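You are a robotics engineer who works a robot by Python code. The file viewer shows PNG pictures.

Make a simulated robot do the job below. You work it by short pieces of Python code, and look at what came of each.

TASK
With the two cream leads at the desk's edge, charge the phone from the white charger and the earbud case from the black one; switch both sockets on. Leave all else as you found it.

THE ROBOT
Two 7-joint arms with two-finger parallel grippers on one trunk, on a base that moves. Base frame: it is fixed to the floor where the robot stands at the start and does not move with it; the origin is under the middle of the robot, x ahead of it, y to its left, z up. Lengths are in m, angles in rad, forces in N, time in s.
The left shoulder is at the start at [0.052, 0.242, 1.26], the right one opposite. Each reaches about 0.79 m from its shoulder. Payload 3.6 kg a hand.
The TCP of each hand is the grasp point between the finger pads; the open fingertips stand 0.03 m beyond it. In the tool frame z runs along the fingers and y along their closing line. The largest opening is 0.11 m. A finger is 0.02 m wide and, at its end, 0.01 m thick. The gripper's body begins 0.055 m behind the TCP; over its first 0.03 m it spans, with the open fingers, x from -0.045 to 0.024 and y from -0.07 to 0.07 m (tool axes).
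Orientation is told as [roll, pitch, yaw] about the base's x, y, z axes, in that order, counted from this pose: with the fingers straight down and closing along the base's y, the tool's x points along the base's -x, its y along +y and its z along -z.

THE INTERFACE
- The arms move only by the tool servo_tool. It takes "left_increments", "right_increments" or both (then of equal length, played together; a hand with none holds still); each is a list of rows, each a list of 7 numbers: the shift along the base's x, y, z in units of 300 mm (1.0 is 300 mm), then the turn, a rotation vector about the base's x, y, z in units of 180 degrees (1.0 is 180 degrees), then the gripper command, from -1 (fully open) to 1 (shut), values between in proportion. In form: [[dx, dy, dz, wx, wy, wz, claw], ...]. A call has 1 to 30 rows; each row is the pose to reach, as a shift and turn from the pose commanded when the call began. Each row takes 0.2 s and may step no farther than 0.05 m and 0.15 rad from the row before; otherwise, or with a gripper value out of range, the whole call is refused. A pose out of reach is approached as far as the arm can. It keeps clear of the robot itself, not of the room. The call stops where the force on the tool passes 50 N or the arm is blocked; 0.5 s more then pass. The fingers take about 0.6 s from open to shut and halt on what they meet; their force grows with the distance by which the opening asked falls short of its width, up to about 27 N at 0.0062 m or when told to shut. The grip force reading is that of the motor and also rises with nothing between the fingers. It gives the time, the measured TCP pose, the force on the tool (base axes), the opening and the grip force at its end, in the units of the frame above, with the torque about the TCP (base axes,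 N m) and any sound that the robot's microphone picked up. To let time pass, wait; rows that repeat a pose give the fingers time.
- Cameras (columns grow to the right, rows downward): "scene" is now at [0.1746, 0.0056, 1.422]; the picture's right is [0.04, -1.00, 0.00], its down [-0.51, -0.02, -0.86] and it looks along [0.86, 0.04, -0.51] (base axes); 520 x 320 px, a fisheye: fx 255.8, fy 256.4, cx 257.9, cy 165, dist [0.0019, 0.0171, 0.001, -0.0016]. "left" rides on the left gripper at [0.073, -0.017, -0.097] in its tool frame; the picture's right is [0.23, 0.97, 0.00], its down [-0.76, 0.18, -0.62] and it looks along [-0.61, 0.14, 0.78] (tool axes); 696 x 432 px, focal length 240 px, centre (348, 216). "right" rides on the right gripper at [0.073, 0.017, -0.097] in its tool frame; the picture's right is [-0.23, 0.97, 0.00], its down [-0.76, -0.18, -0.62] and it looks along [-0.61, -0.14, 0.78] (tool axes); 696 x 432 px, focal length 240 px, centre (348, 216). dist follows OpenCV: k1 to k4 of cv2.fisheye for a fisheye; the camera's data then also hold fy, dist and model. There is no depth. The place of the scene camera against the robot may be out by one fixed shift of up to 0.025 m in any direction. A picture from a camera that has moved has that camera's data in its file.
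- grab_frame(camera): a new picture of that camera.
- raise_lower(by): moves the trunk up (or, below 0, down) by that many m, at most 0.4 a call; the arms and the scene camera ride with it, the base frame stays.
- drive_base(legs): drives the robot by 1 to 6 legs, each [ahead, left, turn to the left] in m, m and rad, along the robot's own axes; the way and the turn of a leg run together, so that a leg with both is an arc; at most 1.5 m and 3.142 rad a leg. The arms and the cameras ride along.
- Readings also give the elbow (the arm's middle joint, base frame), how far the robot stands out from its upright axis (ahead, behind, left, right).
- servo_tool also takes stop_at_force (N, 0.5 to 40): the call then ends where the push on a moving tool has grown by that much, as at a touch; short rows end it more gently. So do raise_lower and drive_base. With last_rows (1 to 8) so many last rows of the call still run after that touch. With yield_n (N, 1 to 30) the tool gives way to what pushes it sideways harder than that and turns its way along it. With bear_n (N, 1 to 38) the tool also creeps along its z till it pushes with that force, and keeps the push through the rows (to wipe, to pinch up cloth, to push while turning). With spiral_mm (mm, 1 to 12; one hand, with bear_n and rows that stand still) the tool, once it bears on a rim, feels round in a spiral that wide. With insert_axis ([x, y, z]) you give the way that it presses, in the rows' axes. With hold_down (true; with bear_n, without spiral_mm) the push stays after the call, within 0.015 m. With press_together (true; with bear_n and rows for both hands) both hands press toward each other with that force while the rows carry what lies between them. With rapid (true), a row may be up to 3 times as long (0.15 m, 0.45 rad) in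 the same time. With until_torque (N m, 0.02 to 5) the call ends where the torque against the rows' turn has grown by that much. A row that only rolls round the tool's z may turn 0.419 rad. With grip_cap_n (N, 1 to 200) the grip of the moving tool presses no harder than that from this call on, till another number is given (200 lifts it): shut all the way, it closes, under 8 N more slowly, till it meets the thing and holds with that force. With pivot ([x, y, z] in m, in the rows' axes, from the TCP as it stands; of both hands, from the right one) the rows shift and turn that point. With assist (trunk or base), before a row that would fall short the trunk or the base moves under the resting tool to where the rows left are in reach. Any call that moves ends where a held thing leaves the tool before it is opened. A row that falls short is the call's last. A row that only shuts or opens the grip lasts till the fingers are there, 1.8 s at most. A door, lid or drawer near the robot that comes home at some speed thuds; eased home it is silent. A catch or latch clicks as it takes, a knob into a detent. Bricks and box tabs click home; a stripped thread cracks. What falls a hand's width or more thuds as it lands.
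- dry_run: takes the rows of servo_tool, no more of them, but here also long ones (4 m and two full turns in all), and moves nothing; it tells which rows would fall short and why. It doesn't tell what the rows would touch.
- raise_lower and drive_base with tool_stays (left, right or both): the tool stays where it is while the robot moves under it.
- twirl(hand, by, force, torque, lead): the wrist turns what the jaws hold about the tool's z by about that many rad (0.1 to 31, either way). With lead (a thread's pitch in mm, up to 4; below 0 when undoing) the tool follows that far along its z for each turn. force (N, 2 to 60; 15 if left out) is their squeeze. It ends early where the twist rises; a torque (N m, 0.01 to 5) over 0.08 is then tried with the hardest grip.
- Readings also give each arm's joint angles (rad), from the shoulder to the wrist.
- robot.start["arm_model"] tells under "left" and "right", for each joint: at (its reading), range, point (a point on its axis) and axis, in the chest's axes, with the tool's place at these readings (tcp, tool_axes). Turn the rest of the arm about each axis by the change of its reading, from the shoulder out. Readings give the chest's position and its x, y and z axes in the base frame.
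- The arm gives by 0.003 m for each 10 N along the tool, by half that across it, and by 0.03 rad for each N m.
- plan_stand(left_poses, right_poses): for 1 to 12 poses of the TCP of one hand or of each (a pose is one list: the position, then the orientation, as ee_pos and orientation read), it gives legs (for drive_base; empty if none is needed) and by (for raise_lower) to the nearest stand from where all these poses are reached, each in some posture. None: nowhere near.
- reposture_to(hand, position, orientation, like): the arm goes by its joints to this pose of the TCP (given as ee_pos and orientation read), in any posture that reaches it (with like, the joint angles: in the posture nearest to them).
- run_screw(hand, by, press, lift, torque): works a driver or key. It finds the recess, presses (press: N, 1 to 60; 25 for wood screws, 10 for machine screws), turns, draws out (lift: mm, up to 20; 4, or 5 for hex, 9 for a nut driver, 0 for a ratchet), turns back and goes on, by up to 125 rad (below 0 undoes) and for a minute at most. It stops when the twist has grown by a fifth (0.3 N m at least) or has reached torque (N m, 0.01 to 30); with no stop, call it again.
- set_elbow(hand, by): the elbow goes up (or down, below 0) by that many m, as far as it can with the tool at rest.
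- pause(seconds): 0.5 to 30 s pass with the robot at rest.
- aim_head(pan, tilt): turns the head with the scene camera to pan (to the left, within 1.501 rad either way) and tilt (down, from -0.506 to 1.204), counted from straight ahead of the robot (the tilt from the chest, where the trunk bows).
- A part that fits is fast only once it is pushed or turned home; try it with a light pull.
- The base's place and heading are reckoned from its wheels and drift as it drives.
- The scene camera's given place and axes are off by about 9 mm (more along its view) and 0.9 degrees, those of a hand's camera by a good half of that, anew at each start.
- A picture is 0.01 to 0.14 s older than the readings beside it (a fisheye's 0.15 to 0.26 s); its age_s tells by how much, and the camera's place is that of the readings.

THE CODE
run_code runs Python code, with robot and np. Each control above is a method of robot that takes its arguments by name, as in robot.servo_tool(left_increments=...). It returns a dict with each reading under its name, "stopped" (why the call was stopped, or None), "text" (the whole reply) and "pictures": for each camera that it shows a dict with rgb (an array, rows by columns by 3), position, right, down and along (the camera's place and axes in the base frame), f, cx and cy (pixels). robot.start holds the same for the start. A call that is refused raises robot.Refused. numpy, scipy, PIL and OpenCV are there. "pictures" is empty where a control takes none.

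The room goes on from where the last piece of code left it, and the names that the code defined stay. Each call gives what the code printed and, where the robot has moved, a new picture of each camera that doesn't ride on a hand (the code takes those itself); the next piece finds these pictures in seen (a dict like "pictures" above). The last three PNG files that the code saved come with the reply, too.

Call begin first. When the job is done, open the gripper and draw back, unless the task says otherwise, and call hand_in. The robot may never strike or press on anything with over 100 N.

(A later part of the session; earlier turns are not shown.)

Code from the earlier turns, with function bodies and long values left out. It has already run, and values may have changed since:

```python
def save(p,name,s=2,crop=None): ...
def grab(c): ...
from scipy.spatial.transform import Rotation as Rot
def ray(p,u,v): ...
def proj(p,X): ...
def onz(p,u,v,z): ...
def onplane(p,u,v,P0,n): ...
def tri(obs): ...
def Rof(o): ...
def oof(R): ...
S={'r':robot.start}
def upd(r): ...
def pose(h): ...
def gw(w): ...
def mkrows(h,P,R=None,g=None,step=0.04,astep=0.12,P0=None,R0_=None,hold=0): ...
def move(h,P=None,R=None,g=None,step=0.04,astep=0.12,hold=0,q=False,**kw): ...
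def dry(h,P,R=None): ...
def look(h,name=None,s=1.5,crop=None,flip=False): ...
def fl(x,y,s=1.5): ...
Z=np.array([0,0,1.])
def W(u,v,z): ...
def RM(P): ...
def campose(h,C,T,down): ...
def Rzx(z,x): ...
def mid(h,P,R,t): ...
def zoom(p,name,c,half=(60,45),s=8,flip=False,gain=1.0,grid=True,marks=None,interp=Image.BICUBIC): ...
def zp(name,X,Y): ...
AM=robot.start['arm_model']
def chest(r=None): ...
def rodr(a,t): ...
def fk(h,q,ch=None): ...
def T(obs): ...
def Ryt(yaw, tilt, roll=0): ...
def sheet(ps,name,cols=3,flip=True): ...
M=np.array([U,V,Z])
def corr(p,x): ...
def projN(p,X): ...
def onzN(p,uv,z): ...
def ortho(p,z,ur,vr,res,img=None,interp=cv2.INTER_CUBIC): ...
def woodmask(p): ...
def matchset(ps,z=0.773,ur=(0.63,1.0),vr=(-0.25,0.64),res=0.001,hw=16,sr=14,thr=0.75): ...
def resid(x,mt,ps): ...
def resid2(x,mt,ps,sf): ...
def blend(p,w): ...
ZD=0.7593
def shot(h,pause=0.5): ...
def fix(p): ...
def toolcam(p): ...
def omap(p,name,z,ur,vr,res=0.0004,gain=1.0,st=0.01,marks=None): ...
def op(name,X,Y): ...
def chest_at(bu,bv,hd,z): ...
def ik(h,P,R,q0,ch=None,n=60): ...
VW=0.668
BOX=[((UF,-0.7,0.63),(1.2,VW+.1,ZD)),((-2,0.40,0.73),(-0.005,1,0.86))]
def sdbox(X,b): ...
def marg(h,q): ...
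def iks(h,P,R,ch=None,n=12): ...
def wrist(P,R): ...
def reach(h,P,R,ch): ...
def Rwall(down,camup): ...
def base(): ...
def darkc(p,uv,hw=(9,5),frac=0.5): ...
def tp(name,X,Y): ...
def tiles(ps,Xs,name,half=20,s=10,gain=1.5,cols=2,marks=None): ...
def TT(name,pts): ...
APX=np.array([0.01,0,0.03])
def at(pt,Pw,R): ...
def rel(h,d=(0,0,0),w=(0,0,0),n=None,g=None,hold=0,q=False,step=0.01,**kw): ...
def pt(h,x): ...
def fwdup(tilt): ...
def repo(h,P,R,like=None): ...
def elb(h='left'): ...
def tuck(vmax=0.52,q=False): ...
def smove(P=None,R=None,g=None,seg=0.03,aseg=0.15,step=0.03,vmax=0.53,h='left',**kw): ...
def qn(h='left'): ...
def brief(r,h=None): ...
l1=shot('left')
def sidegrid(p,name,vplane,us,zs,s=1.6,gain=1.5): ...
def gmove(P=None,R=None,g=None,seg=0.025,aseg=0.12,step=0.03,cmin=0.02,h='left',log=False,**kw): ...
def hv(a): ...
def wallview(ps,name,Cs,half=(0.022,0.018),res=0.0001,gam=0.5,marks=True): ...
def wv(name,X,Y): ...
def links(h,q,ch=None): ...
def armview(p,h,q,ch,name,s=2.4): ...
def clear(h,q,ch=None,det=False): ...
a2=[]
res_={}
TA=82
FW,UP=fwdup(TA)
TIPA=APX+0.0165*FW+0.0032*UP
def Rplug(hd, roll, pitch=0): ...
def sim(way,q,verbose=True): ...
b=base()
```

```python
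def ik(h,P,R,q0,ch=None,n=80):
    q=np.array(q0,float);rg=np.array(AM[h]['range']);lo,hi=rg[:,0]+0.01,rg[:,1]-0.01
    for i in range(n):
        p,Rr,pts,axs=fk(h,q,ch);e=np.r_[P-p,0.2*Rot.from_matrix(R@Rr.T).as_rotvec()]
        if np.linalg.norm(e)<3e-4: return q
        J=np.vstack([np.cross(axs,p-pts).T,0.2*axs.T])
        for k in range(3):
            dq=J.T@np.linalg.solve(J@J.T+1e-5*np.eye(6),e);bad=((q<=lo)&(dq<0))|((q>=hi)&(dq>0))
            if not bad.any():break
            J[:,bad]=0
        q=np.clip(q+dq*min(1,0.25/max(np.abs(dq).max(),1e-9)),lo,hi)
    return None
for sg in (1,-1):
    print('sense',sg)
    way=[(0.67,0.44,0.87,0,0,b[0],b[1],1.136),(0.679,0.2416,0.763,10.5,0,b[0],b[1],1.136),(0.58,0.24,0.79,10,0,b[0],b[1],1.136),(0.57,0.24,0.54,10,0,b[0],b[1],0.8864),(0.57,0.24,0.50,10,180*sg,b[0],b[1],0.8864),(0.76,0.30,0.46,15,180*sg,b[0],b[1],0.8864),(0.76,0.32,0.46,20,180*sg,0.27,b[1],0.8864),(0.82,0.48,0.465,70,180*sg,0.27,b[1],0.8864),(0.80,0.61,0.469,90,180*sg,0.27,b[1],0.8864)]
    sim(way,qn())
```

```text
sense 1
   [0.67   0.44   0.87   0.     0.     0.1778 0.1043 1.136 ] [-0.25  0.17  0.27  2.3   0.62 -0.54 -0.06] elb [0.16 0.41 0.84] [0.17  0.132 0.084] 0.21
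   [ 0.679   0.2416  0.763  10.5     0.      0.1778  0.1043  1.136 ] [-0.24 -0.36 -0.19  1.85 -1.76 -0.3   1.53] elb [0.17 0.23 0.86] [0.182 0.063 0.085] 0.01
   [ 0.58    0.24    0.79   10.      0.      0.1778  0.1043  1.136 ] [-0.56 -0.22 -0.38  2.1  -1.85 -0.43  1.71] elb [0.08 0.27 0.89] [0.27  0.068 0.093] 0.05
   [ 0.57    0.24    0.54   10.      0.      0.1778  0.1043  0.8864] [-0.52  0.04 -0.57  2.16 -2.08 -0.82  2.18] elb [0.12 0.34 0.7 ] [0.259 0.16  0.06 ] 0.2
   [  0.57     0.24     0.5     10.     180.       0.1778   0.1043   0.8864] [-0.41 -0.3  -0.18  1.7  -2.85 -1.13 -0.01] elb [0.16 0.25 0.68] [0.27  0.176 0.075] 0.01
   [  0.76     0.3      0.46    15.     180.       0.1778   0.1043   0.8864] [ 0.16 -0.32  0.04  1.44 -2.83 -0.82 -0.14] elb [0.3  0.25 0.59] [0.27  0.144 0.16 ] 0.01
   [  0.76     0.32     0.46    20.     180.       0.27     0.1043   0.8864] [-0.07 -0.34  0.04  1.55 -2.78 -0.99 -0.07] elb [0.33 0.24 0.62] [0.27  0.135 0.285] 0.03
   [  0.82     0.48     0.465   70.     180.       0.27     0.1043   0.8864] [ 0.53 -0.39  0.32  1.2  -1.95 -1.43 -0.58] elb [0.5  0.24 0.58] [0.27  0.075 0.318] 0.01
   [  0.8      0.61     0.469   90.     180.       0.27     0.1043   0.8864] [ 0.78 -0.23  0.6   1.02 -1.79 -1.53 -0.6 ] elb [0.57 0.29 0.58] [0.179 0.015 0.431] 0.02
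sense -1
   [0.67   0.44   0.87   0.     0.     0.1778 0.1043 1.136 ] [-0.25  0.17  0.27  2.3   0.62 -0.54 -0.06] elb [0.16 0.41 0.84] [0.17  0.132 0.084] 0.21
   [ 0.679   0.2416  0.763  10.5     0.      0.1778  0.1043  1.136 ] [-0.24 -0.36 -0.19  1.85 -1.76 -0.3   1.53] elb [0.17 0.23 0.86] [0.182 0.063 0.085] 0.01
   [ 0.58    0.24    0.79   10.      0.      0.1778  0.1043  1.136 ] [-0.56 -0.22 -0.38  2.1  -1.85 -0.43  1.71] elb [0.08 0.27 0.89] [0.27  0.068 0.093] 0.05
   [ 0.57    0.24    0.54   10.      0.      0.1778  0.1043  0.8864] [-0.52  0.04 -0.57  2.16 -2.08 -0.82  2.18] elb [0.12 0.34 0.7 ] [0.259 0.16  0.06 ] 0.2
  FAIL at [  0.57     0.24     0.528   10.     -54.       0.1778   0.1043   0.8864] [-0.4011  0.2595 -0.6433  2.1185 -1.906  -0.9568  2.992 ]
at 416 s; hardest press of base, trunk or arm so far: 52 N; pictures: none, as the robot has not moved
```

```python
def swivel_scan(P,R,q,ch,n=25,st=0.08):
    out=[]
    for sg in (1,-1):
        qq=q.copy();prevn=None
        for i in range(n):
            out.append(qq.copy());p,Rr,pts,axs=fk('left',qq,ch);J=np.vstack([np.cross(axs,p-pts).T,axs.T]);nv=np.linalg.svd(J)[2][-1]
            if prevn is None: nv=nv*sg
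            elif nv@prevn<0: nv=-nv
            prevn=nv;q2=ik('left',P,R,qq+st*nv,ch)
            if q2 is None or np.linalg.norm(q2-qq)<0.01:break
            qq=q2
    return out
R=Rplug(90,180);P=at(TIPA,W(0.80,0.61,0.469),R);print(RM(wrist(P,R)))
for bu in (0.18,0.21,0.24,0.27,0.30):
  for bv in (0.06,0.12,0.17):
    ch=chest_at(bu,bv,0,0.8864);q=ik('left',P,R,[0.8,0,0.2,1,1.3,1.5,2.4],ch)
    if q is None: print(bu,bv,None);continue
    qs=swivel_scan(P,R,q,ch);qb=max(qs,key=lambda x:clear('left',x,ch))
    print(bu,bv,round(reach('left',P,R,ch),3),np.round(qb,2),np.round(RM(fk('left',qb,ch)[2][3]),2),np.round(clear('left',qb,ch,True),3))
```

```text
[0.8    0.377  0.4317]
0.18 0.06 None
0.18 0.12 None
0.18 0.17 None
0.21 0.06 0.593 [0.99 0.13 0.02 0.55 0.92 1.85 1.56] [0.58 0.34 0.61] [ 0.179 -0.006  0.379]
0.21 0.12 0.589 [0.96 0.02 0.02 0.63 0.8  1.97 1.45] [0.57 0.37 0.6 ] [0.179 0.005 0.37 ]
0.21 0.17 0.59 [ 0.96 -0.07  0.02  0.61  0.69  2.08  1.39] [0.57 0.39 0.6 ] [0.179 0.003 0.368]
0.24 0.06 0.574 [0.83 0.12 0.07 0.81 0.91 1.82 1.48] [0.56 0.34 0.59] [0.179 0.02  0.409]
0.24 0.12 0.57 [0.8  0.03 0.01 0.86 0.82 1.97 1.37] [0.55 0.37 0.58] [0.179 0.027 0.4  ]
0.24 0.17 0.57 [ 0.81 -0.07 -0.    0.85  0.7   2.06  1.32] [0.55 0.39 0.58] [0.179 0.026 0.398]
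0.27 0.06 0.556 [0.7  0.13 0.05 0.99 0.94 1.84 1.42] [0.55 0.34 0.58] [0.179 0.033 0.438]
0.27 0.12 0.551 [0.68 0.01 0.04 1.03 0.81 1.94 1.35] [0.55 0.37 0.57] [0.179 0.039 0.43 ]
0.27 0.17 0.552 [ 0.69 -0.06 -0.03  1.02  0.71  2.07  1.27] [0.55 0.39 0.57] [0.179 0.038 0.428]
0.3 0.06 0.539 [0.59 0.12 0.08 1.12 0.94 1.82 1.41] [0.55 0.34 0.57] [0.179 0.04  0.467]
0.3 0.12 0.534 [0.58 0.03 0.01 1.16 0.82 1.95 1.31] [0.54 0.37 0.57] [0.179 0.045 0.459]
0.3 0.17 0.535 [ 0.58 -0.04 -0.05  1.15  0.71  2.08  1.24] [0.54 0.4  0.57] [0.179 0.044 0.458]
at 416 s; hardest press of base, trunk or arm so far: 52 N; pictures: none, as the robot has not moved
```

```python
bv=0.04
ch=chest_at(0.16,bv,0,1.136);R=Rplug(10.5,0);P=at(TIPA,W(0.679,0.2416,0.763),R)
for q0 in ([0,0.2,-0.2,1.9,1.3,0.4,-1.5],[0,0.3,0,1.9,0,-0.4,0]):
    q=ik('left',P,R,q0,ch);print('start',q)
    way=[(0.679,0.2416,0.763,10.5,0,.16,bv,1.136),(0.585,0.24,0.785,10,0,.16,bv,1.136),(0.585,0.24,0.535,10,0,.16,bv,0.8864),(0.585,0.24,0.48,10,-180,.16,bv,0.8864),(0.74,0.27,0.46,15,-180,.16,bv,0.8864),(0.74,0.27,0.46,15,-180,0.29,bv,0.8864),(0.82,0.40,0.46,45,-180,0.29,bv,0.8864),(0.80,0.55,0.469,90,-180,0.29,bv,0.8864),(0.80,0.61,0.469,90,-180,0.29,bv,0.8864)]
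    sim(way,q)
```

```text
start [-0.1672 -0.1519 -0.1465  1.8966  1.7153  0.3421 -2.0589]
   [ 0.679   0.2416  0.763  10.5     0.      0.16    0.04    1.136 ] [-0.17 -0.15 -0.15  1.9   1.72  0.34 -2.06] elb [0.16 0.23 0.83] [0.334 0.063 0.166] 0.25
   [ 0.585  0.24   0.785 10.     0.     0.16   0.04   1.136] [-0.49 -0.14 -0.2   2.15  1.45  0.31 -1.81] elb [0.07 0.23 0.88] [0.334 0.068 0.123] 0.24
   [ 0.585   0.24    0.535  10.      0.      0.16    0.04    0.8864] [-0.47  0.13 -0.39  2.24  0.89  0.69 -1.38] elb [0.12 0.31 0.69] [0.293 0.153 0.079] 0.27
   [   0.585     0.24      0.48     10.     -180.        0.16      0.04      0.8864] [ 0.15  0.53 -1.05  1.69  0.68  1.76  1.58] elb [0.27 0.42 0.61] [0.157 0.164 0.077] 0.28
   [   0.74      0.27      0.46     15.     -180.        0.16      0.04      0.8864] [ 0.5   0.46 -0.99  1.48  1.03  1.57  1.68] elb [0.37 0.4  0.59] [0.176 0.148 0.238] 0.82
   [   0.74      0.27      0.46     15.     -180.        0.29      0.04      0.8864] [ 0.2   0.51 -1.01  1.6   0.75  1.78  1.61] elb [0.41 0.41 0.6 ] [0.182 0.105 0.316] 0.86
   [   0.82      0.4       0.46     45.     -180.        0.29      0.04      0.8864] [ 0.37  0.4  -0.72  1.47  1.    1.89  1.46] elb [0.47 0.38 0.58] [0.183 0.092 0.372] 0.8
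   [   0.8       0.55      0.469    90.     -180.        0.29      0.04      0.8864] [ 0.63  0.23 -0.27  1.11  1.    2.2   1.2 ] elb [0.55 0.35 0.57] [0.217 0.034 0.416] 0.63
   [   0.8       0.61      0.469    90.     -180.        0.29      0.04      0.8864] [ 0.65  0.35 -0.28  1.05  1.18  2.09  1.32] elb [0.55 0.38 0.59] [0.179 0.024 0.462] 0.64
start [-0.1802 -0.3914  0.0423  1.8972 -0.7367 -0.0639  0.4246]
   [ 0.679   0.2416  0.763  10.5     0.      0.16    0.04    1.136 ] [-0.18 -0.39  0.04  1.9  -0.74 -0.06  0.42] elb [0.17 0.16 0.85] [0.334 0.063 0.224] 0.01
   [ 0.585  0.24   0.785 10.     0.     0.16   0.04   1.136] [-0.51 -0.25 -0.13  2.15 -1.68 -0.17  1.5 ] elb [0.07 0.2  0.89] [0.334 0.068 0.157] 0.01
   [ 0.585   0.24    0.535  10.      0.      0.16    0.04    0.8864] [-0.48  0.09 -0.36  2.24 -1.97 -0.64  2.14] elb [0.11 0.3  0.69] [0.306 0.153 0.085] 0.18
  FAIL at [  0.585    0.24     0.5185  10.     -54.       0.16     0.04     0.8864] [-0.2798  0.5179 -0.6164  2.1645 -1.5839 -1.059   2.992 ]
at 416 s; hardest press of base, trunk or arm so far: 52 N; pictures: none, as the robot has not moved
```

```python
r=move('right',W(0.70,0.0,0.90),Ryt(70,35),step=0.03)
r=gmove(W(0.70,0.36,0.91),Ryt(5,78))
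b=base();r=upd(robot.drive_base(legs=[[0.16-b[0],0.04-b[1],0]]));brief(r);print(base())
Rg=Rplug(10.5,0);P=W(0.69,0.26,0.90)
q=ik('left',P,Rg,[0,0.1,-0.2,2.1,1.5,0.5,-1.8]);print(q,RM(fk('left',q)[2][3]),qn())
```

```text
right uvz [0.699  0.0002 0.8998] ori [0.0, -0.609, 0.852] F(uvz) [-0.4 -0.5  0.8] T [ 0.02 -0.01  0.01] w 0.1092 ff 0.0 elb [ 0.49 -0.33  1.01]
  t 417.5 stopped None []
left uvz [0.6995 0.3588 0.9109] ori [0.003, -1.363, -0.294] F(uvz) [-0.2 -0.3  0. ] T [-0.03 -0.04  0.01] w 0.07 ff 0.0 elb [0.26 0.32 0.82]
  t 420.6 stopped None []
  clear(wall,desk,shelf) [0.262 0.13  0.196] [ 0.073 -0.091  0.042  2.264  0.173 -0.897  0.204]
left uvz [0.6817 0.2951 0.9096] ori [0.003, -1.361, -0.294] F(uvz) [ 0.5  0.1 -0.3] T [ 0.02 -0.07 -0.01] w 0.07 ff 0.1 elb [0.24 0.25 0.82]
right uvz [ 0.6813 -0.0669  0.8989] ori [0.002, -0.607, 0.851] F(uvz) [-0.7 -0.3  0.7] T [0. 0. 0.] w 0.1092 ff 0.1 elb [ 0.47 -0.39  1.01]
  t 422.1 stopped None []
(np.float64(0.15922197577238892), np.float64(0.036171984064145575), np.float64(0.35785735967262483))
[ 0.1284  0.1821 -0.3172  2.1656  2.2154  0.9698 -2.6647] [0.2545 0.3274 0.8228] [ 0.073 -0.089  0.044  2.264  0.175 -0.897  0.202]
at 422 s; hardest press of base, trunk or arm so far: 52 N; pictures: scene
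```

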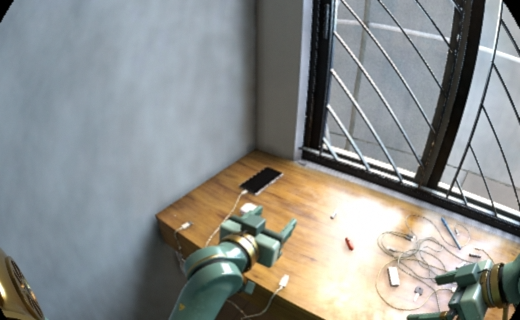

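```python
r=repo('left',P,Rg,q)
dA=Rg@FW;A2=W(0.679,0.2416,0.763)
r=gmove(at(TIPA,A2+0.08*Z,Rg),Rg,g=gw(0.034))
r=gmove(at(TIPA,A2+0.03*Z,Rg),Rg)
r=move('right',W(0.685,0.115,0.825),Ryt(95,35),step=0.03)
g1=shot('left');s1=shot('right')
save(dict(rgb=g1['rgb'][::-1,::-1]),'left.png',1.5);save(dict(rgb=s1['rgb'][::-1,::-1]),'right.png',1.5)
mk=[W(*res_[k][0]) for k in res_]
tiles([g1,s1],A2-0.015*dA+0.01*Z,'z1.png',40,7,1.0,marks=mk+[g1['tcp']+g1['R']@APX])
```

```text
left uvz [0.6887 0.2598 0.9001] ori [-0.032, -1.429, -0.157] F(uvz) [ 0.  -0.6 -0.7] T [ 0.02  0.03 -0.01] w 0.07 ff 0.0 elb [0.31 0.43 0.86]
  t 425.6 stopped None []
[0.333, 0.55, -0.653, 2.168, 2.066, 1.321, -2.358]
left uvz [0.6368 0.2343 0.8552] ori [0.033, -1.424, -0.219] F(uvz) [-0.7  0.6 -0.2] T [ 0.01 -0.02 -0.01] w 0.0342 ff 0.0 elb [0.26 0.42 0.85]
  t 428.2 stopped None []
  clear(wall,desk,shelf) [0.186 0.105 0.192] [ 0.164  0.503 -0.731  2.171  1.829  1.316 -2.257]
left uvz [0.6373 0.233  0.8037] ori [-0.007, -1.434, -0.183] F(uvz) [-0.1  0.8 -0.1] T [ 0.04 -0.01  0.  ] w 0.0342 ff 0.0 elb [0.25 0.41 0.85]
  t 430.0 stopped None []
  clear(wall,desk,shelf) [0.189 0.073 0.186] [ 0.145  0.49  -0.77   1.998  1.716  1.229 -2.028]
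right uvz [0.6864 0.1157 0.8282] ori [-0.001, -0.612, 1.28] F(uvz) [-0.5 -0.9  0.7] T [ 0.01 -0.01 -0.05] w 0.1092 ff 0.0 elb [ 0.52 -0.22  0.98]
  t 431.9 stopped None []
at 433 s; hardest press of base, trunk or arm so far: 52 N; pictures: scene, left.png, right.png, z1.png
```

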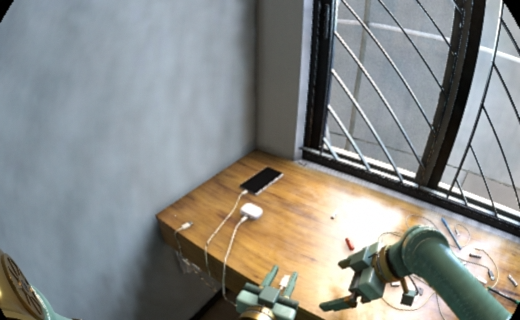

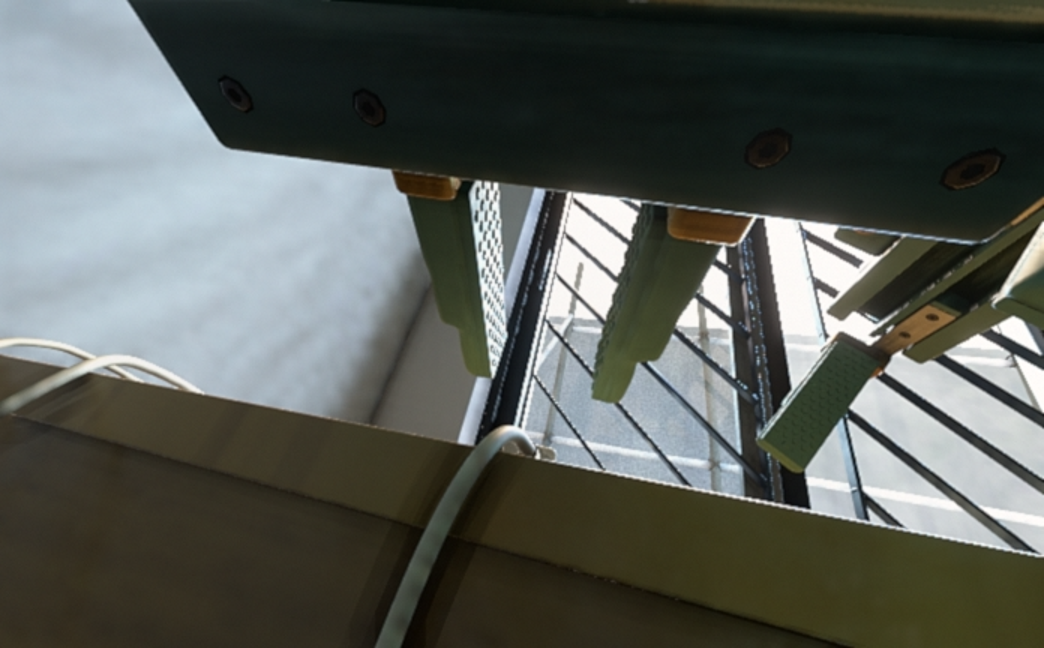

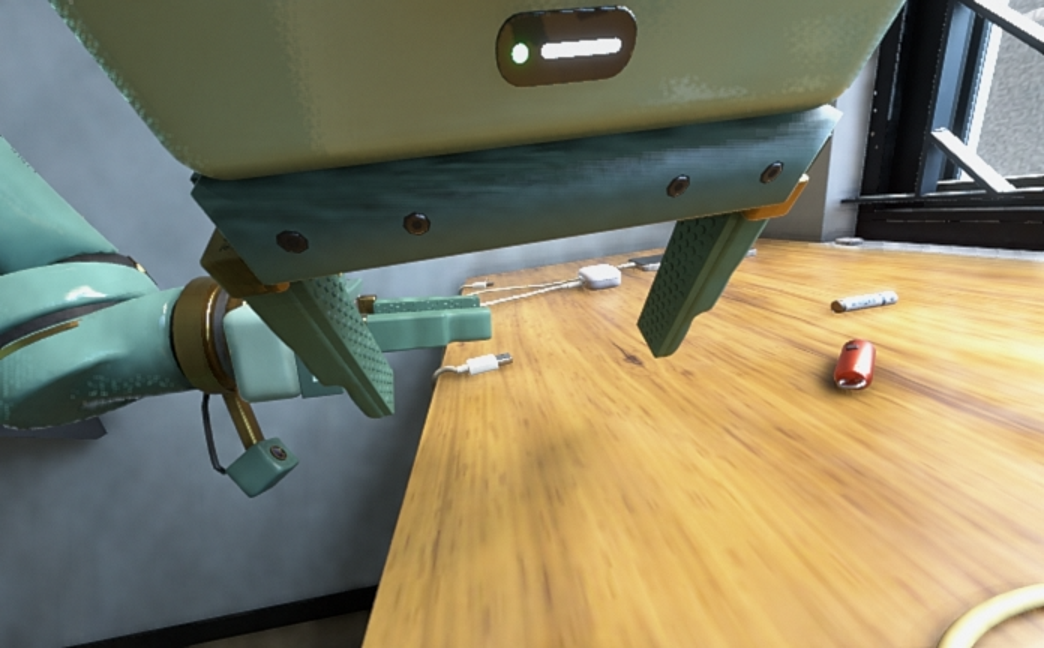

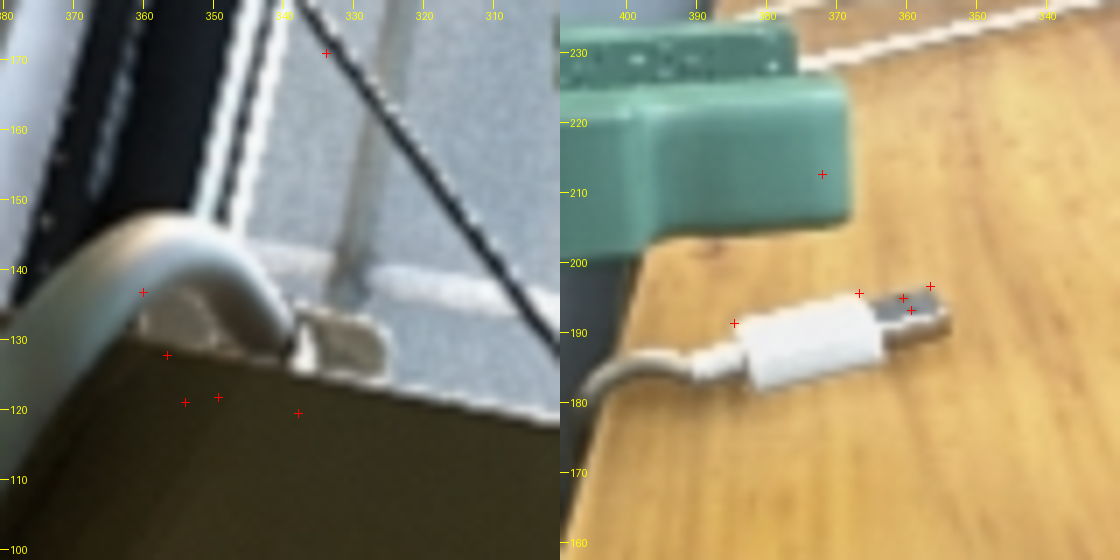

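```python
print(pt('left',TIPA),RM(g1['tcp']+g1['R']@TIPA))
r=rel('left',W(0.001,0.0,-0.024),step=0.006)
r=rel('left',W(0,0,-0.012),n=24,stop_at_force=3);print(pt('left',APX))
r=rel('left',W(0,0,0.0005),hold=1)
g2=shot('left');s2=shot('right')
tw=g2['tcp']+g2['R']@TIPA;print(RM(tw))
tiles([g2,s2],A2-0.015*dA+0.002*Z,'z1.png',40,7,1.0,marks=[tw,tw-0.0115*dA])
```

```text
[0.6815 0.2417 0.793 ] [0.6807 0.2418 0.793 ]
left uvz [0.6377 0.2339 0.779 ] ori [0.001, -1.435, -0.19] F(uvz) [-0.5  0.5  0.1] T [0.   0.   0.02] w 0.0342 ff 0.0 elb [0.25 0.41 0.85]
  t 434.3 stopped None []
left uvz [0.6365 0.234  0.7741] ori [0.001, -1.435, -0.188] F(uvz) [-0.8  0.2  2.3] T [ 0.01 -0.09 -0.02] w 0.0336 ff 0.2 elb [0.25 0.41 0.85]
  t 437.6 stopped stopped in row 14 (left hand): the force on the tool changed by as much as was asked; the commanded pose now lies on the row's line, as far along as the tool got []
[0.6644 0.2393 0.7601]
left uvz [0.6366 0.2336 0.774 ] ori [0.001, -1.437, -0.188] F(uvz) [-1.   1.8  1.5] T [ 0.02 -0.02  0.07] w 0.0339 ff 0.1 elb [0.26 0.41 0.84]
  t 438.1 stopped None []
[0.6815 0.2417 0.7625]
at 439 s; hardest press of base, trunk or arm so far: 52 N; pictures: scene, z1.png
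```

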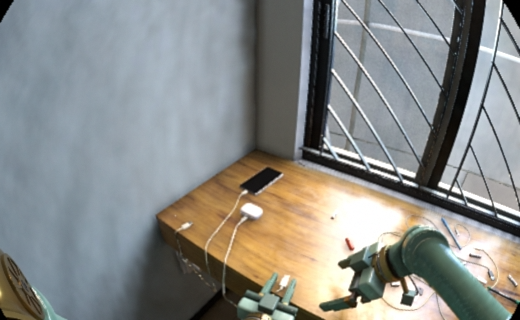

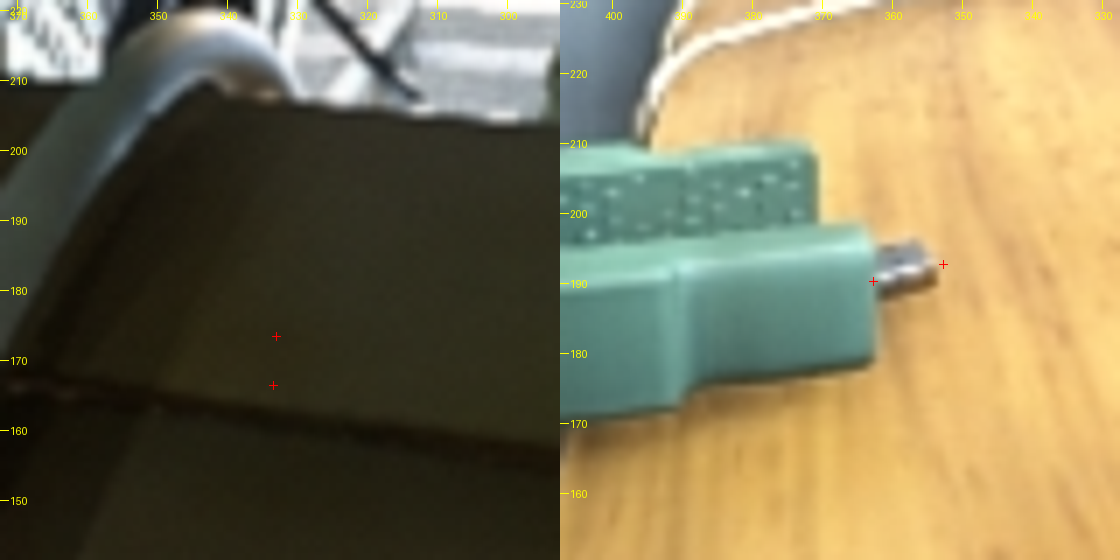

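```python
r=rel('left',-0.002*dA+0.0005*Z,hold=1)
for w_ in (0.027,0.022,0.018,0.014):
    r=rel('left',g=gw(w_),hold=1,q=True)
r=rel('left',g=1,hold=3)
r=rel('left',0.015*Z,step=0.003)
g3=shot('left');s3=shot('right')
tw=g3['tcp']+g3['R']@TIPA;print(RM(tw))
tiles([g3,s3],tw-0.012*dA,'z1.png',30,9,1.0,marks=[tw,tw-0.0115*dA])
```

```text
left uvz [0.6366 0.231  0.7747] ori [-0.002, -1.432, -0.187] F(uvz) [-0.9 -0.8 -0.5] T [-0.02  0.01 -0.02] w 0.0338 ff 0.1 elb [0.25 0.4  0.85]
  t 439.8 stopped None []
left uvz [0.635  0.2328 0.7748] ori [0.003, -1.431, -0.191] F(uvz) [-0.  -0.4  0.1] T [ 0.01 -0.01  0.04] w 0.0139 ff 27.0 elb [0.25 0.41 0.84]
  t 444.2 stopped None []
left uvz [0.6358 0.2332 0.7894] ori [0.003, -1.429, -0.191] F(uvz) [ 0.2  0.7 -0.5] T [0.01 0.   0.01] w 0.0139 ff 27.0 elb [0.25 0.41 0.85]
  t 445.7 stopped None []
[0.6796 0.2412 0.7773]
at 447 s; hardest press of base, trunk or arm so far: 52 N; pictures: scene, z1.png
```

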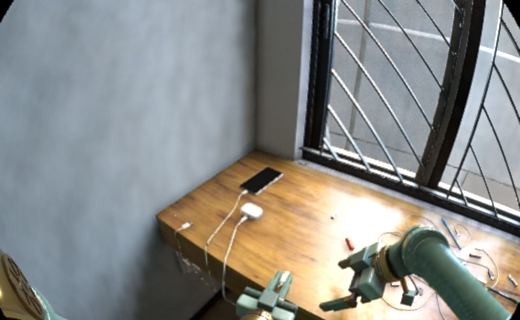

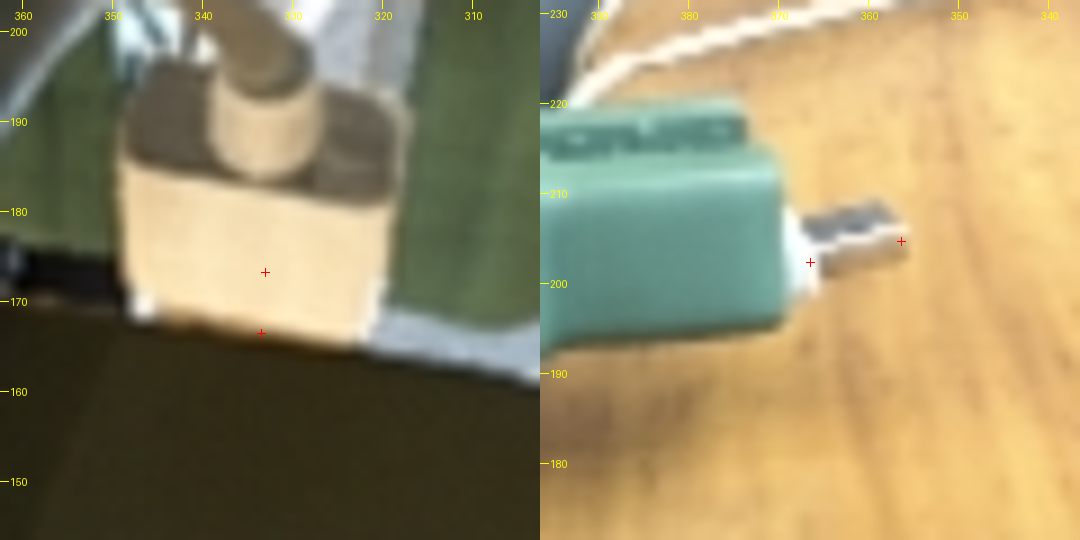

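```python
R1=Rplug(0,0)
r=gmove(at(TIPA,W(0.635,0.235,0.805),R1),R1,step=0.012)
R1=Rplug(-28,0)
r=gmove(at(TIPA,W(0.61,0.22,0.82),R1),R1,step=0.012)
r=move('right',W(0.675,0.17,0.825),Ryt(122,45),g=gw(0.075),step=0.02)
g4=shot('left');s4=shot('right')
tw=g4['tcp']+g4['R']@TIPA;print(RM(tw),RM(s4['position']))
save(dict(rgb=s4['rgb'][::-1,::-1]),'right.png',1.5)
tiles([g4,s4],[tw-0.012*(R1@FW),tw],'z1.png',24,12,1.3,marks=[tw])
```

```text
left uvz [0.5896 0.236  0.8172] ori [0.028, -1.428, -0.404] F(uvz) [0.9 1.  0. ] T [-0.    0.01  0.01] w 0.0139 ff 26.9 elb [0.23 0.47 0.88]
  t 449.8 stopped None []
  clear(wall,desk,shelf) [0.135 0.123 0.167] [ 0.042  0.7   -0.806  2.178  1.751  1.124 -1.937]
left uvz [0.5697 0.2417 0.8305] ori [0.021, -1.433, -0.886] F(uvz) [0.4 0.5 0.7] T [-0.02  0.01  0.02] w 0.0139 ff 26.8 elb [0.25 0.55 0.97]
  t 453.9 stopped None []
  clear(wall,desk,shelf) [0.053 0.134 0.218] [ 0.082  1.098 -0.834  2.222  1.709  0.618 -1.346]
right uvz [0.6742 0.1717 0.8238] ori [-0.005, -0.787, 1.755] F(uvz) [-0.5  0.8 -0.4] T [0.02 0.04 0.01] w 0.0749 ff 0.0 elb [ 0.52 -0.12  1.  ]
  t 456.2 stopped None []
[0.6088 0.221  0.8194] [0.7255 0.0527 0.8406]
at 457 s; hardest press of base, trunk or arm so far: 52 N; pictures: scene, right.png, z1.png
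```

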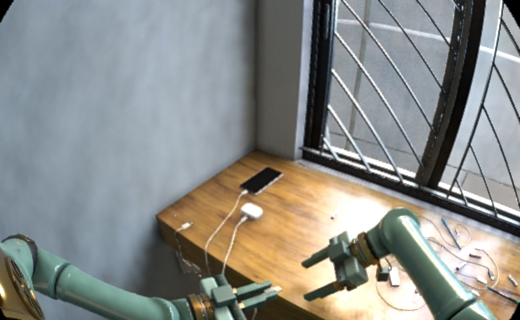

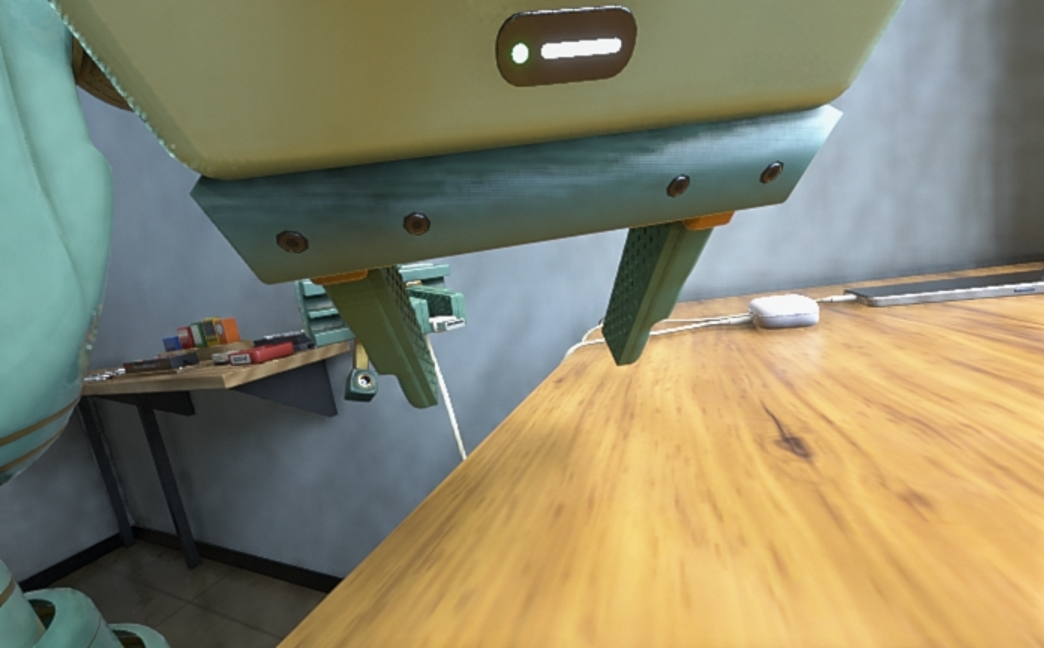

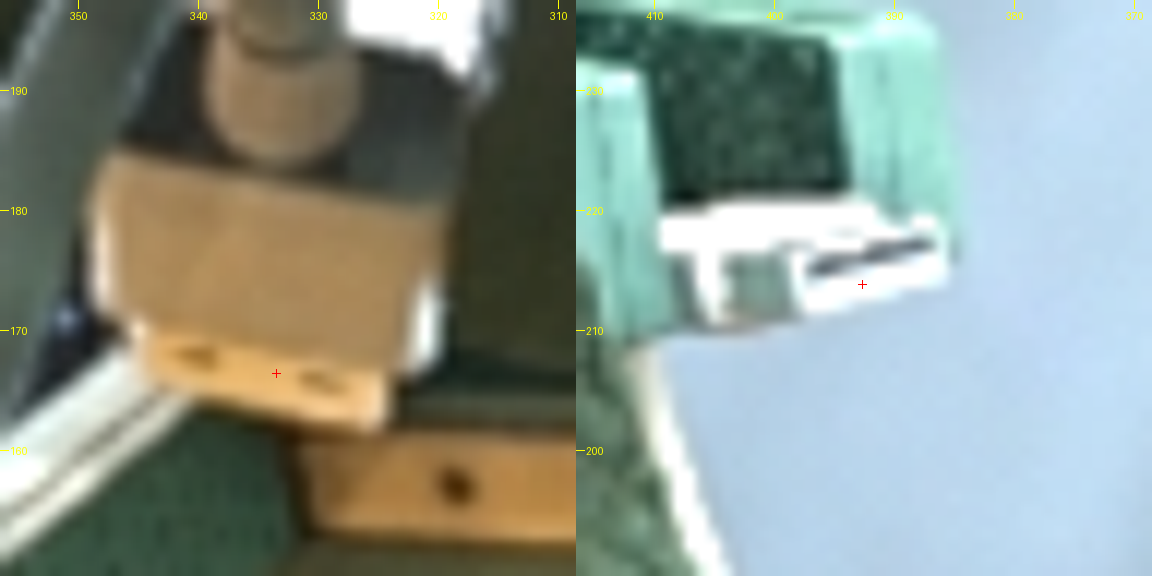

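```python
r=move('right',W(0.72,0.02,0.92),Ryt(80,40),step=0.03)
r=move('right',W(0.80,-0.28,1.2),Ryt(10,45),step=0.04);print(qn('right'))
R1=Rplug(10,0)
r=gmove(at(TIPA,W(0.585,0.24,0.785),R1),R1,step=0.015)
for k in range(3):
    by=max(-0.085,S['r']['trunk travel left (down, up)'][0])
    r=upd(robot.raise_lower(by=by));brief(r);print(pt('left',TIPA),np.round(clear('left',qn(),det=True),3),np.round(clear('right',qn('right'),det=True),3),qn(),qn('right'))
    if r['stopped'] or 'aside' in r['text']:break
r=upd(robot.aim_head(pan=0.75,tilt=0.6))
p9=grab('scene');save(p9,'s1.png',2)
```

```text
right uvz [0.7227 0.0157 0.9214] ori [0.001, -0.696, 1.02] F(uvz) [-0.6 -0.9  0.2] T [-0.03 -0.   -0.03] w 0.0749 ff 0.0 elb [ 0.52 -0.32  1.01]
  t 459.2 stopped None []
right uvz [ 0.7978 -0.278   1.199 ] ori [0.006, -0.781, -0.209] F(uvz) [0.  0.5 0.3] T [-0.02  0.   -0.03] w 0.0749 ff 0.0 elb [ 0.47 -0.43  1.17]
  t 461.9 stopped None []
[ 1.864  0.888 -1.03   1.543  1.822 -1.787  0.981]
left uvz [0.5438 0.2307 0.7978] ori [-0.014, -1.431, -0.192] F(uvz) [-0.7  0.6 -0.1] T [-0.01 -0.04  0.03] w 0.0139 ff 27.3 elb [0.18 0.42 0.86]
  t 467.3 stopped None []
  clear(wall,desk,shelf) [0.176 0.158 0.116] [-0.129  0.541 -0.785  2.15   1.475  1.267 -1.957]
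left uvz [0.5432 0.2319 0.7126] ori [-0.014, -1.427, -0.191] F(uvz) [ 0.3  1.1 -0.1] T [-0.02  0.01  0.02] w 0.0139 ff 26.7 elb [0.15 0.4  0.79]
right uvz [ 0.7956 -0.2778  1.1151] ori [0.002, -0.785, -0.207] F(uvz) [ 0.  -0.3  0.1] T [ 0.   -0.01 -0.01] w 0.0749 ff 0.0 elb [ 0.48 -0.45  1.08]
  t 469.0 stopped None []
[0.5873 0.2395 0.7015] [0.201 0.152 0.089] [0.819 0.284 0.642] [-0.248  0.449 -0.653  2.199  1.382  1.098 -1.892] [ 1.93   0.962 -0.967  1.698  1.874 -1.864  1.084]
left uvz [0.5434 0.2311 0.6271] ori [0.0, -1.43, -0.203] F(uvz) [-0.2 -0.2 -0.6] T [ 0.02 -0.    0.  ] w 0.0139 ff 26.8 elb [0.13 0.37 0.72]
right uvz [ 0.7966 -0.2781  1.0302] ori [0.003, -0.779, -0.209] F(uvz) [ 0.   0.  -0.8] T [-0.04  0.   -0.02] w 0.0749 ff 0.2 elb [ 0.5  -0.46  0.99]
  t 470.9 stopped None []
[0.5875 0.2388 0.6162] [0.232 0.152 0.071] [0.818 0.2   0.641] [-0.346  0.339 -0.541  2.231  1.223  0.925 -1.745] [ 2.058  1.047 -0.948  1.845  1.958 -1.915  1.182]
left uvz [0.5436 0.2317 0.5476] ori [0.007, -1.43, -0.21] F(uvz) [-0.2  0.3  0.1] T [-0.03 -0.03  0.  ] w 0.0139 ff 26.7 elb [0.12 0.32 0.68]
right uvz [ 0.7964 -0.2776  0.9499] ori [0.002, -0.784, -0.206] F(uvz) [-0.8  0.7  1.3] T [ 0.01 -0.02  0.02] w 0.0749 ff 0.1 elb [ 0.52 -0.47  0.91]
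  t 472.5 stopped None []
[0.5878 0.2393 0.5367] [0.29  0.16  0.081] [0.819 0.124 0.655] [-0.445  0.154 -0.4    2.238  0.946  0.695 -1.433] [ 2.178  1.131 -0.915  1.986  2.032 -1.951  1.269]
at 474 s; hardest press of base, trunk or arm so far: 52 N; pictures: scene, s1.png
```

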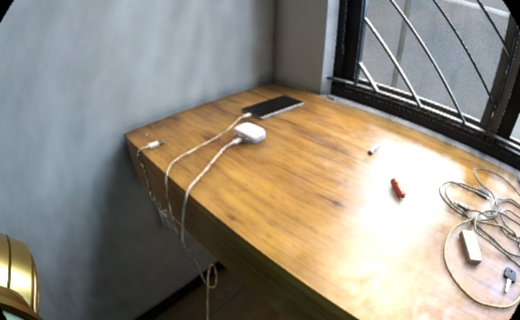

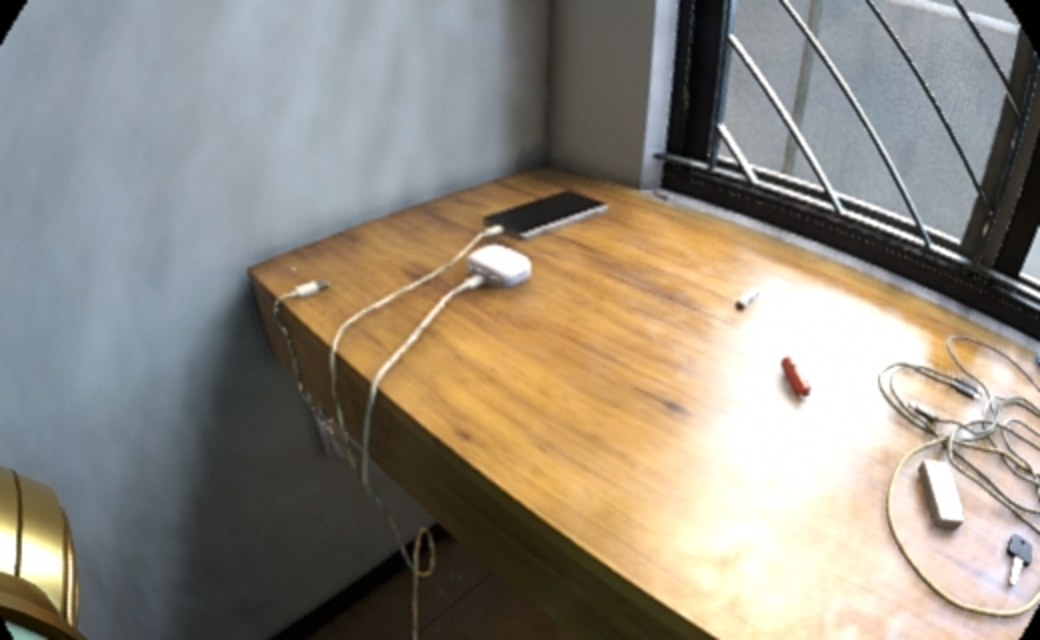

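```python
def pmove(u,v,z,hd,roll,pitch=0,**kw):
    R=Rplug(hd,roll,pitch);return gmove(at(TIPA,W(u,v,z),R),R,**kw)
r=pmove(0.66,0.25,0.48,10,0,step=0.015)
for ro in (-60,-120,-180):
    if r: r=pmove(0.67,0.25,0.47,10,ro,aseg=0.18,astep=0.09)
g5=shot('left');save(g5,'left.png',1.5)
r_=upd(robot.aim_head(pan=0.45,tilt=0.85))
p9=grab('scene');save(p9,'s1.png',2)
```

```text
left uvz [0.615  0.2415 0.4914] ori [-0.042, -1.434, -0.154] F(uvz) [ 0.6 -0.6 -0.1] T [-0.01  0.03  0.  ] w 0.0139 ff 27.2 elb [0.18 0.3  0.63]
  t 478.2 stopped None []
  clear(wall,desk,shelf) [0.306 0.123 0.153] [-0.173  0.101 -0.318  1.998  1.07   0.611 -1.403]
left uvz [0.6233 0.251  0.4747] ori [-1.484, -0.519, 1.209] F(uvz) [-1.  -0.9  0.4] T [-0.02 -0.01  0.  ] w 0.0139 ff 27.0 elb [0.23 0.4  0.62]
  t 483.5 stopped None []
  clear(wall,desk,shelf) [0.206 0.137 0.182] [-0.019  0.433 -0.534  1.895  1.08   0.871 -0.284]
left uvz [0.6229 0.2511 0.4655] ori [-1.649, 0.515, 1.209] F(uvz) [-0.2  0.5 -0.1] T [-0.01  0.01  0.  ] w 0.0139 ff 27.2 elb [0.27 0.42 0.61]
  t 488.8 stopped None []
  clear(wall,desk,shelf) [0.177 0.159 0.231] [ 0.155  0.538 -0.773  1.73   0.909  1.222  0.801]
left uvz [0.6267 0.2421 0.4577] ori [3.105, 1.431, -0.241] F(uvz) [-0.3 -0.1  0.2] T [-0.02 -0.03 -0.01] w 0.0139 ff 27.0 elb [0.31 0.41 0.59]
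  t 493.9 stopped None []
  clear(wall,desk,shelf) [0.185 0.17  0.267] [ 0.3    0.503 -0.958  1.616  0.873  1.539  1.702]
at 496 s; hardest press of base, trunk or arm so far: 52 N; pictures: scene, left.png, s1.png
```

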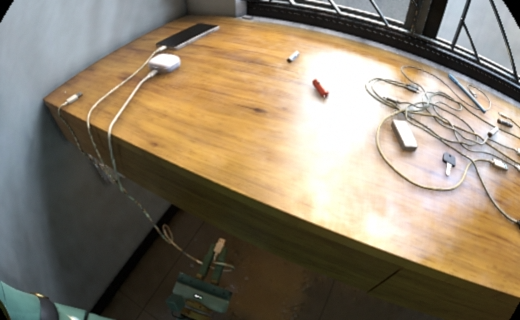

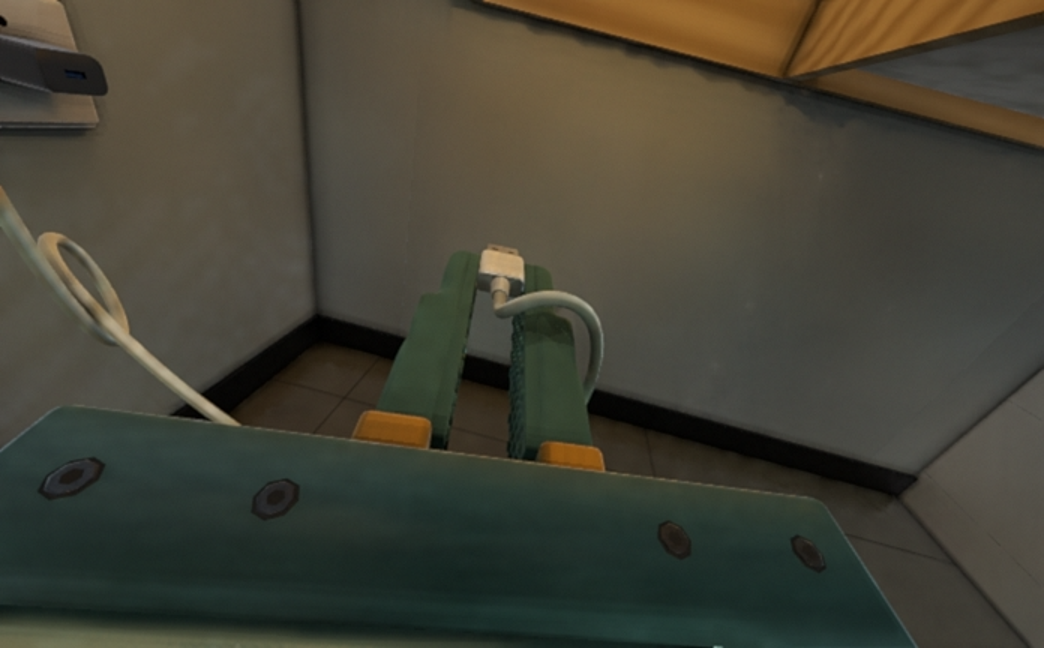

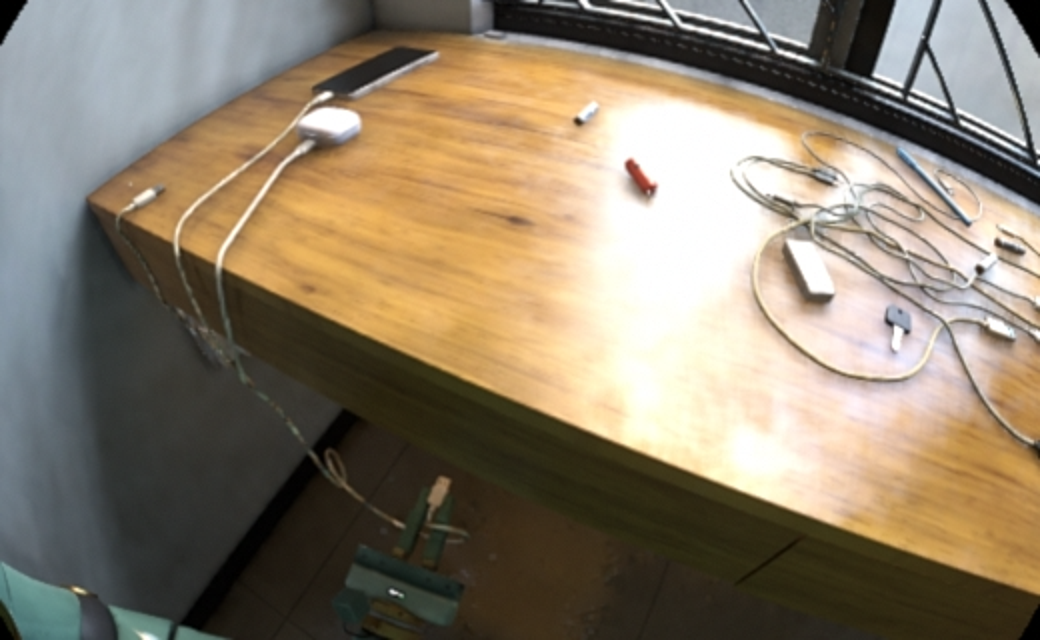

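```python
r=pmove(0.76,0.35,0.465,25,-180,step=0.015)
if r:
    for k in range(2):
        d=min(0.07,0.285-base()[0])
        r=upd(robot.drive_base(legs=[[float(d),0,0]],tool_stays='left'));brief(r);print(base(),pt('left',TIPA),np.round(clear('left',qn(),det=True),3),np.round(clear('right',qn('right'),det=True),3),qn(),RM(r['chest position']))
        if r['stopped']:break
r_=upd(robot.aim_head(pan=0.9,tilt=0.6))
g6=shot('left');save(g6,'left.png',1.5)
p9=grab('scene');save(p9,'s1.png',2)
```

```text
left uvz [0.7165 0.3325 0.4552] ori [3.127, 1.433, 0.04] F(uvz) [ 0.4 -0.1 -0.3] T [0.   0.02 0.01] w 0.0139 ff 26.8 elb [0.36 0.4  0.59]
  t 501.1 stopped None []
  clear(wall,desk,shelf) [0.192 0.136 0.302] [ 0.464  0.478 -0.794  1.47   1.101  1.511  1.703]
left uvz [0.7159 0.3299 0.4547] ori [3.126, 1.426, 0.039] F(uvz) [ 0.1  0.1 -0.2] T [ 0.04  0.01 -0.01] w 0.0139 ff 26.8 elb [0.38 0.42 0.6 ]
right uvz [ 0.866  -0.2781  0.9483] ori [0.001, -0.783, -0.207] F(uvz) [ 0.2 -0.5  0.3] T [-0.03 -0.02 -0.01] w 0.0749 ff 0.1 elb [ 0.59 -0.47  0.9 ]
  t 503.3 stopped None []
(np.float64(0.22970468997098029), np.float64(0.038140993764397904), np.float64(0.12867424162029534)) [0.7566 0.3486 0.4658] [0.18  0.138 0.334] [0.82  0.085 0.694] [ 0.298  0.525 -0.806  1.578  0.97   1.642  1.672] [0.415  0.0382 0.8863]
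left uvz [0.7165 0.3297 0.4549] ori [3.132, 1.425, 0.045] F(uvz) [-0.1  0.4  0.2] T [-0.05  0.01  0.  ] w 0.0139 ff 26.9 elb [0.4  0.43 0.61]
right uvz [ 0.9213 -0.2779  0.9484] ori [0.001, -0.781, -0.207] F(uvz) [-0.4  0.  -0.6] T [ 0.02 -0.01  0.  ] w 0.0749 ff 0.0 elb [ 0.64 -0.47  0.9 ]
  t 505.2 stopped None []
(np.float64(0.28227567151126665), np.float64(0.041652674258245224), np.float64(0.12867424162029534)) [0.7572 0.3484 0.4661] [0.174 0.115 0.354] [0.819 0.074 0.728] [ 0.164  0.545 -0.803  1.634  0.855  1.731  1.663] [0.4721 0.0391 0.8867]
at 507 s; hardest press of base, trunk or arm so far: 52 N; pictures: scene, left.png, s1.png
```

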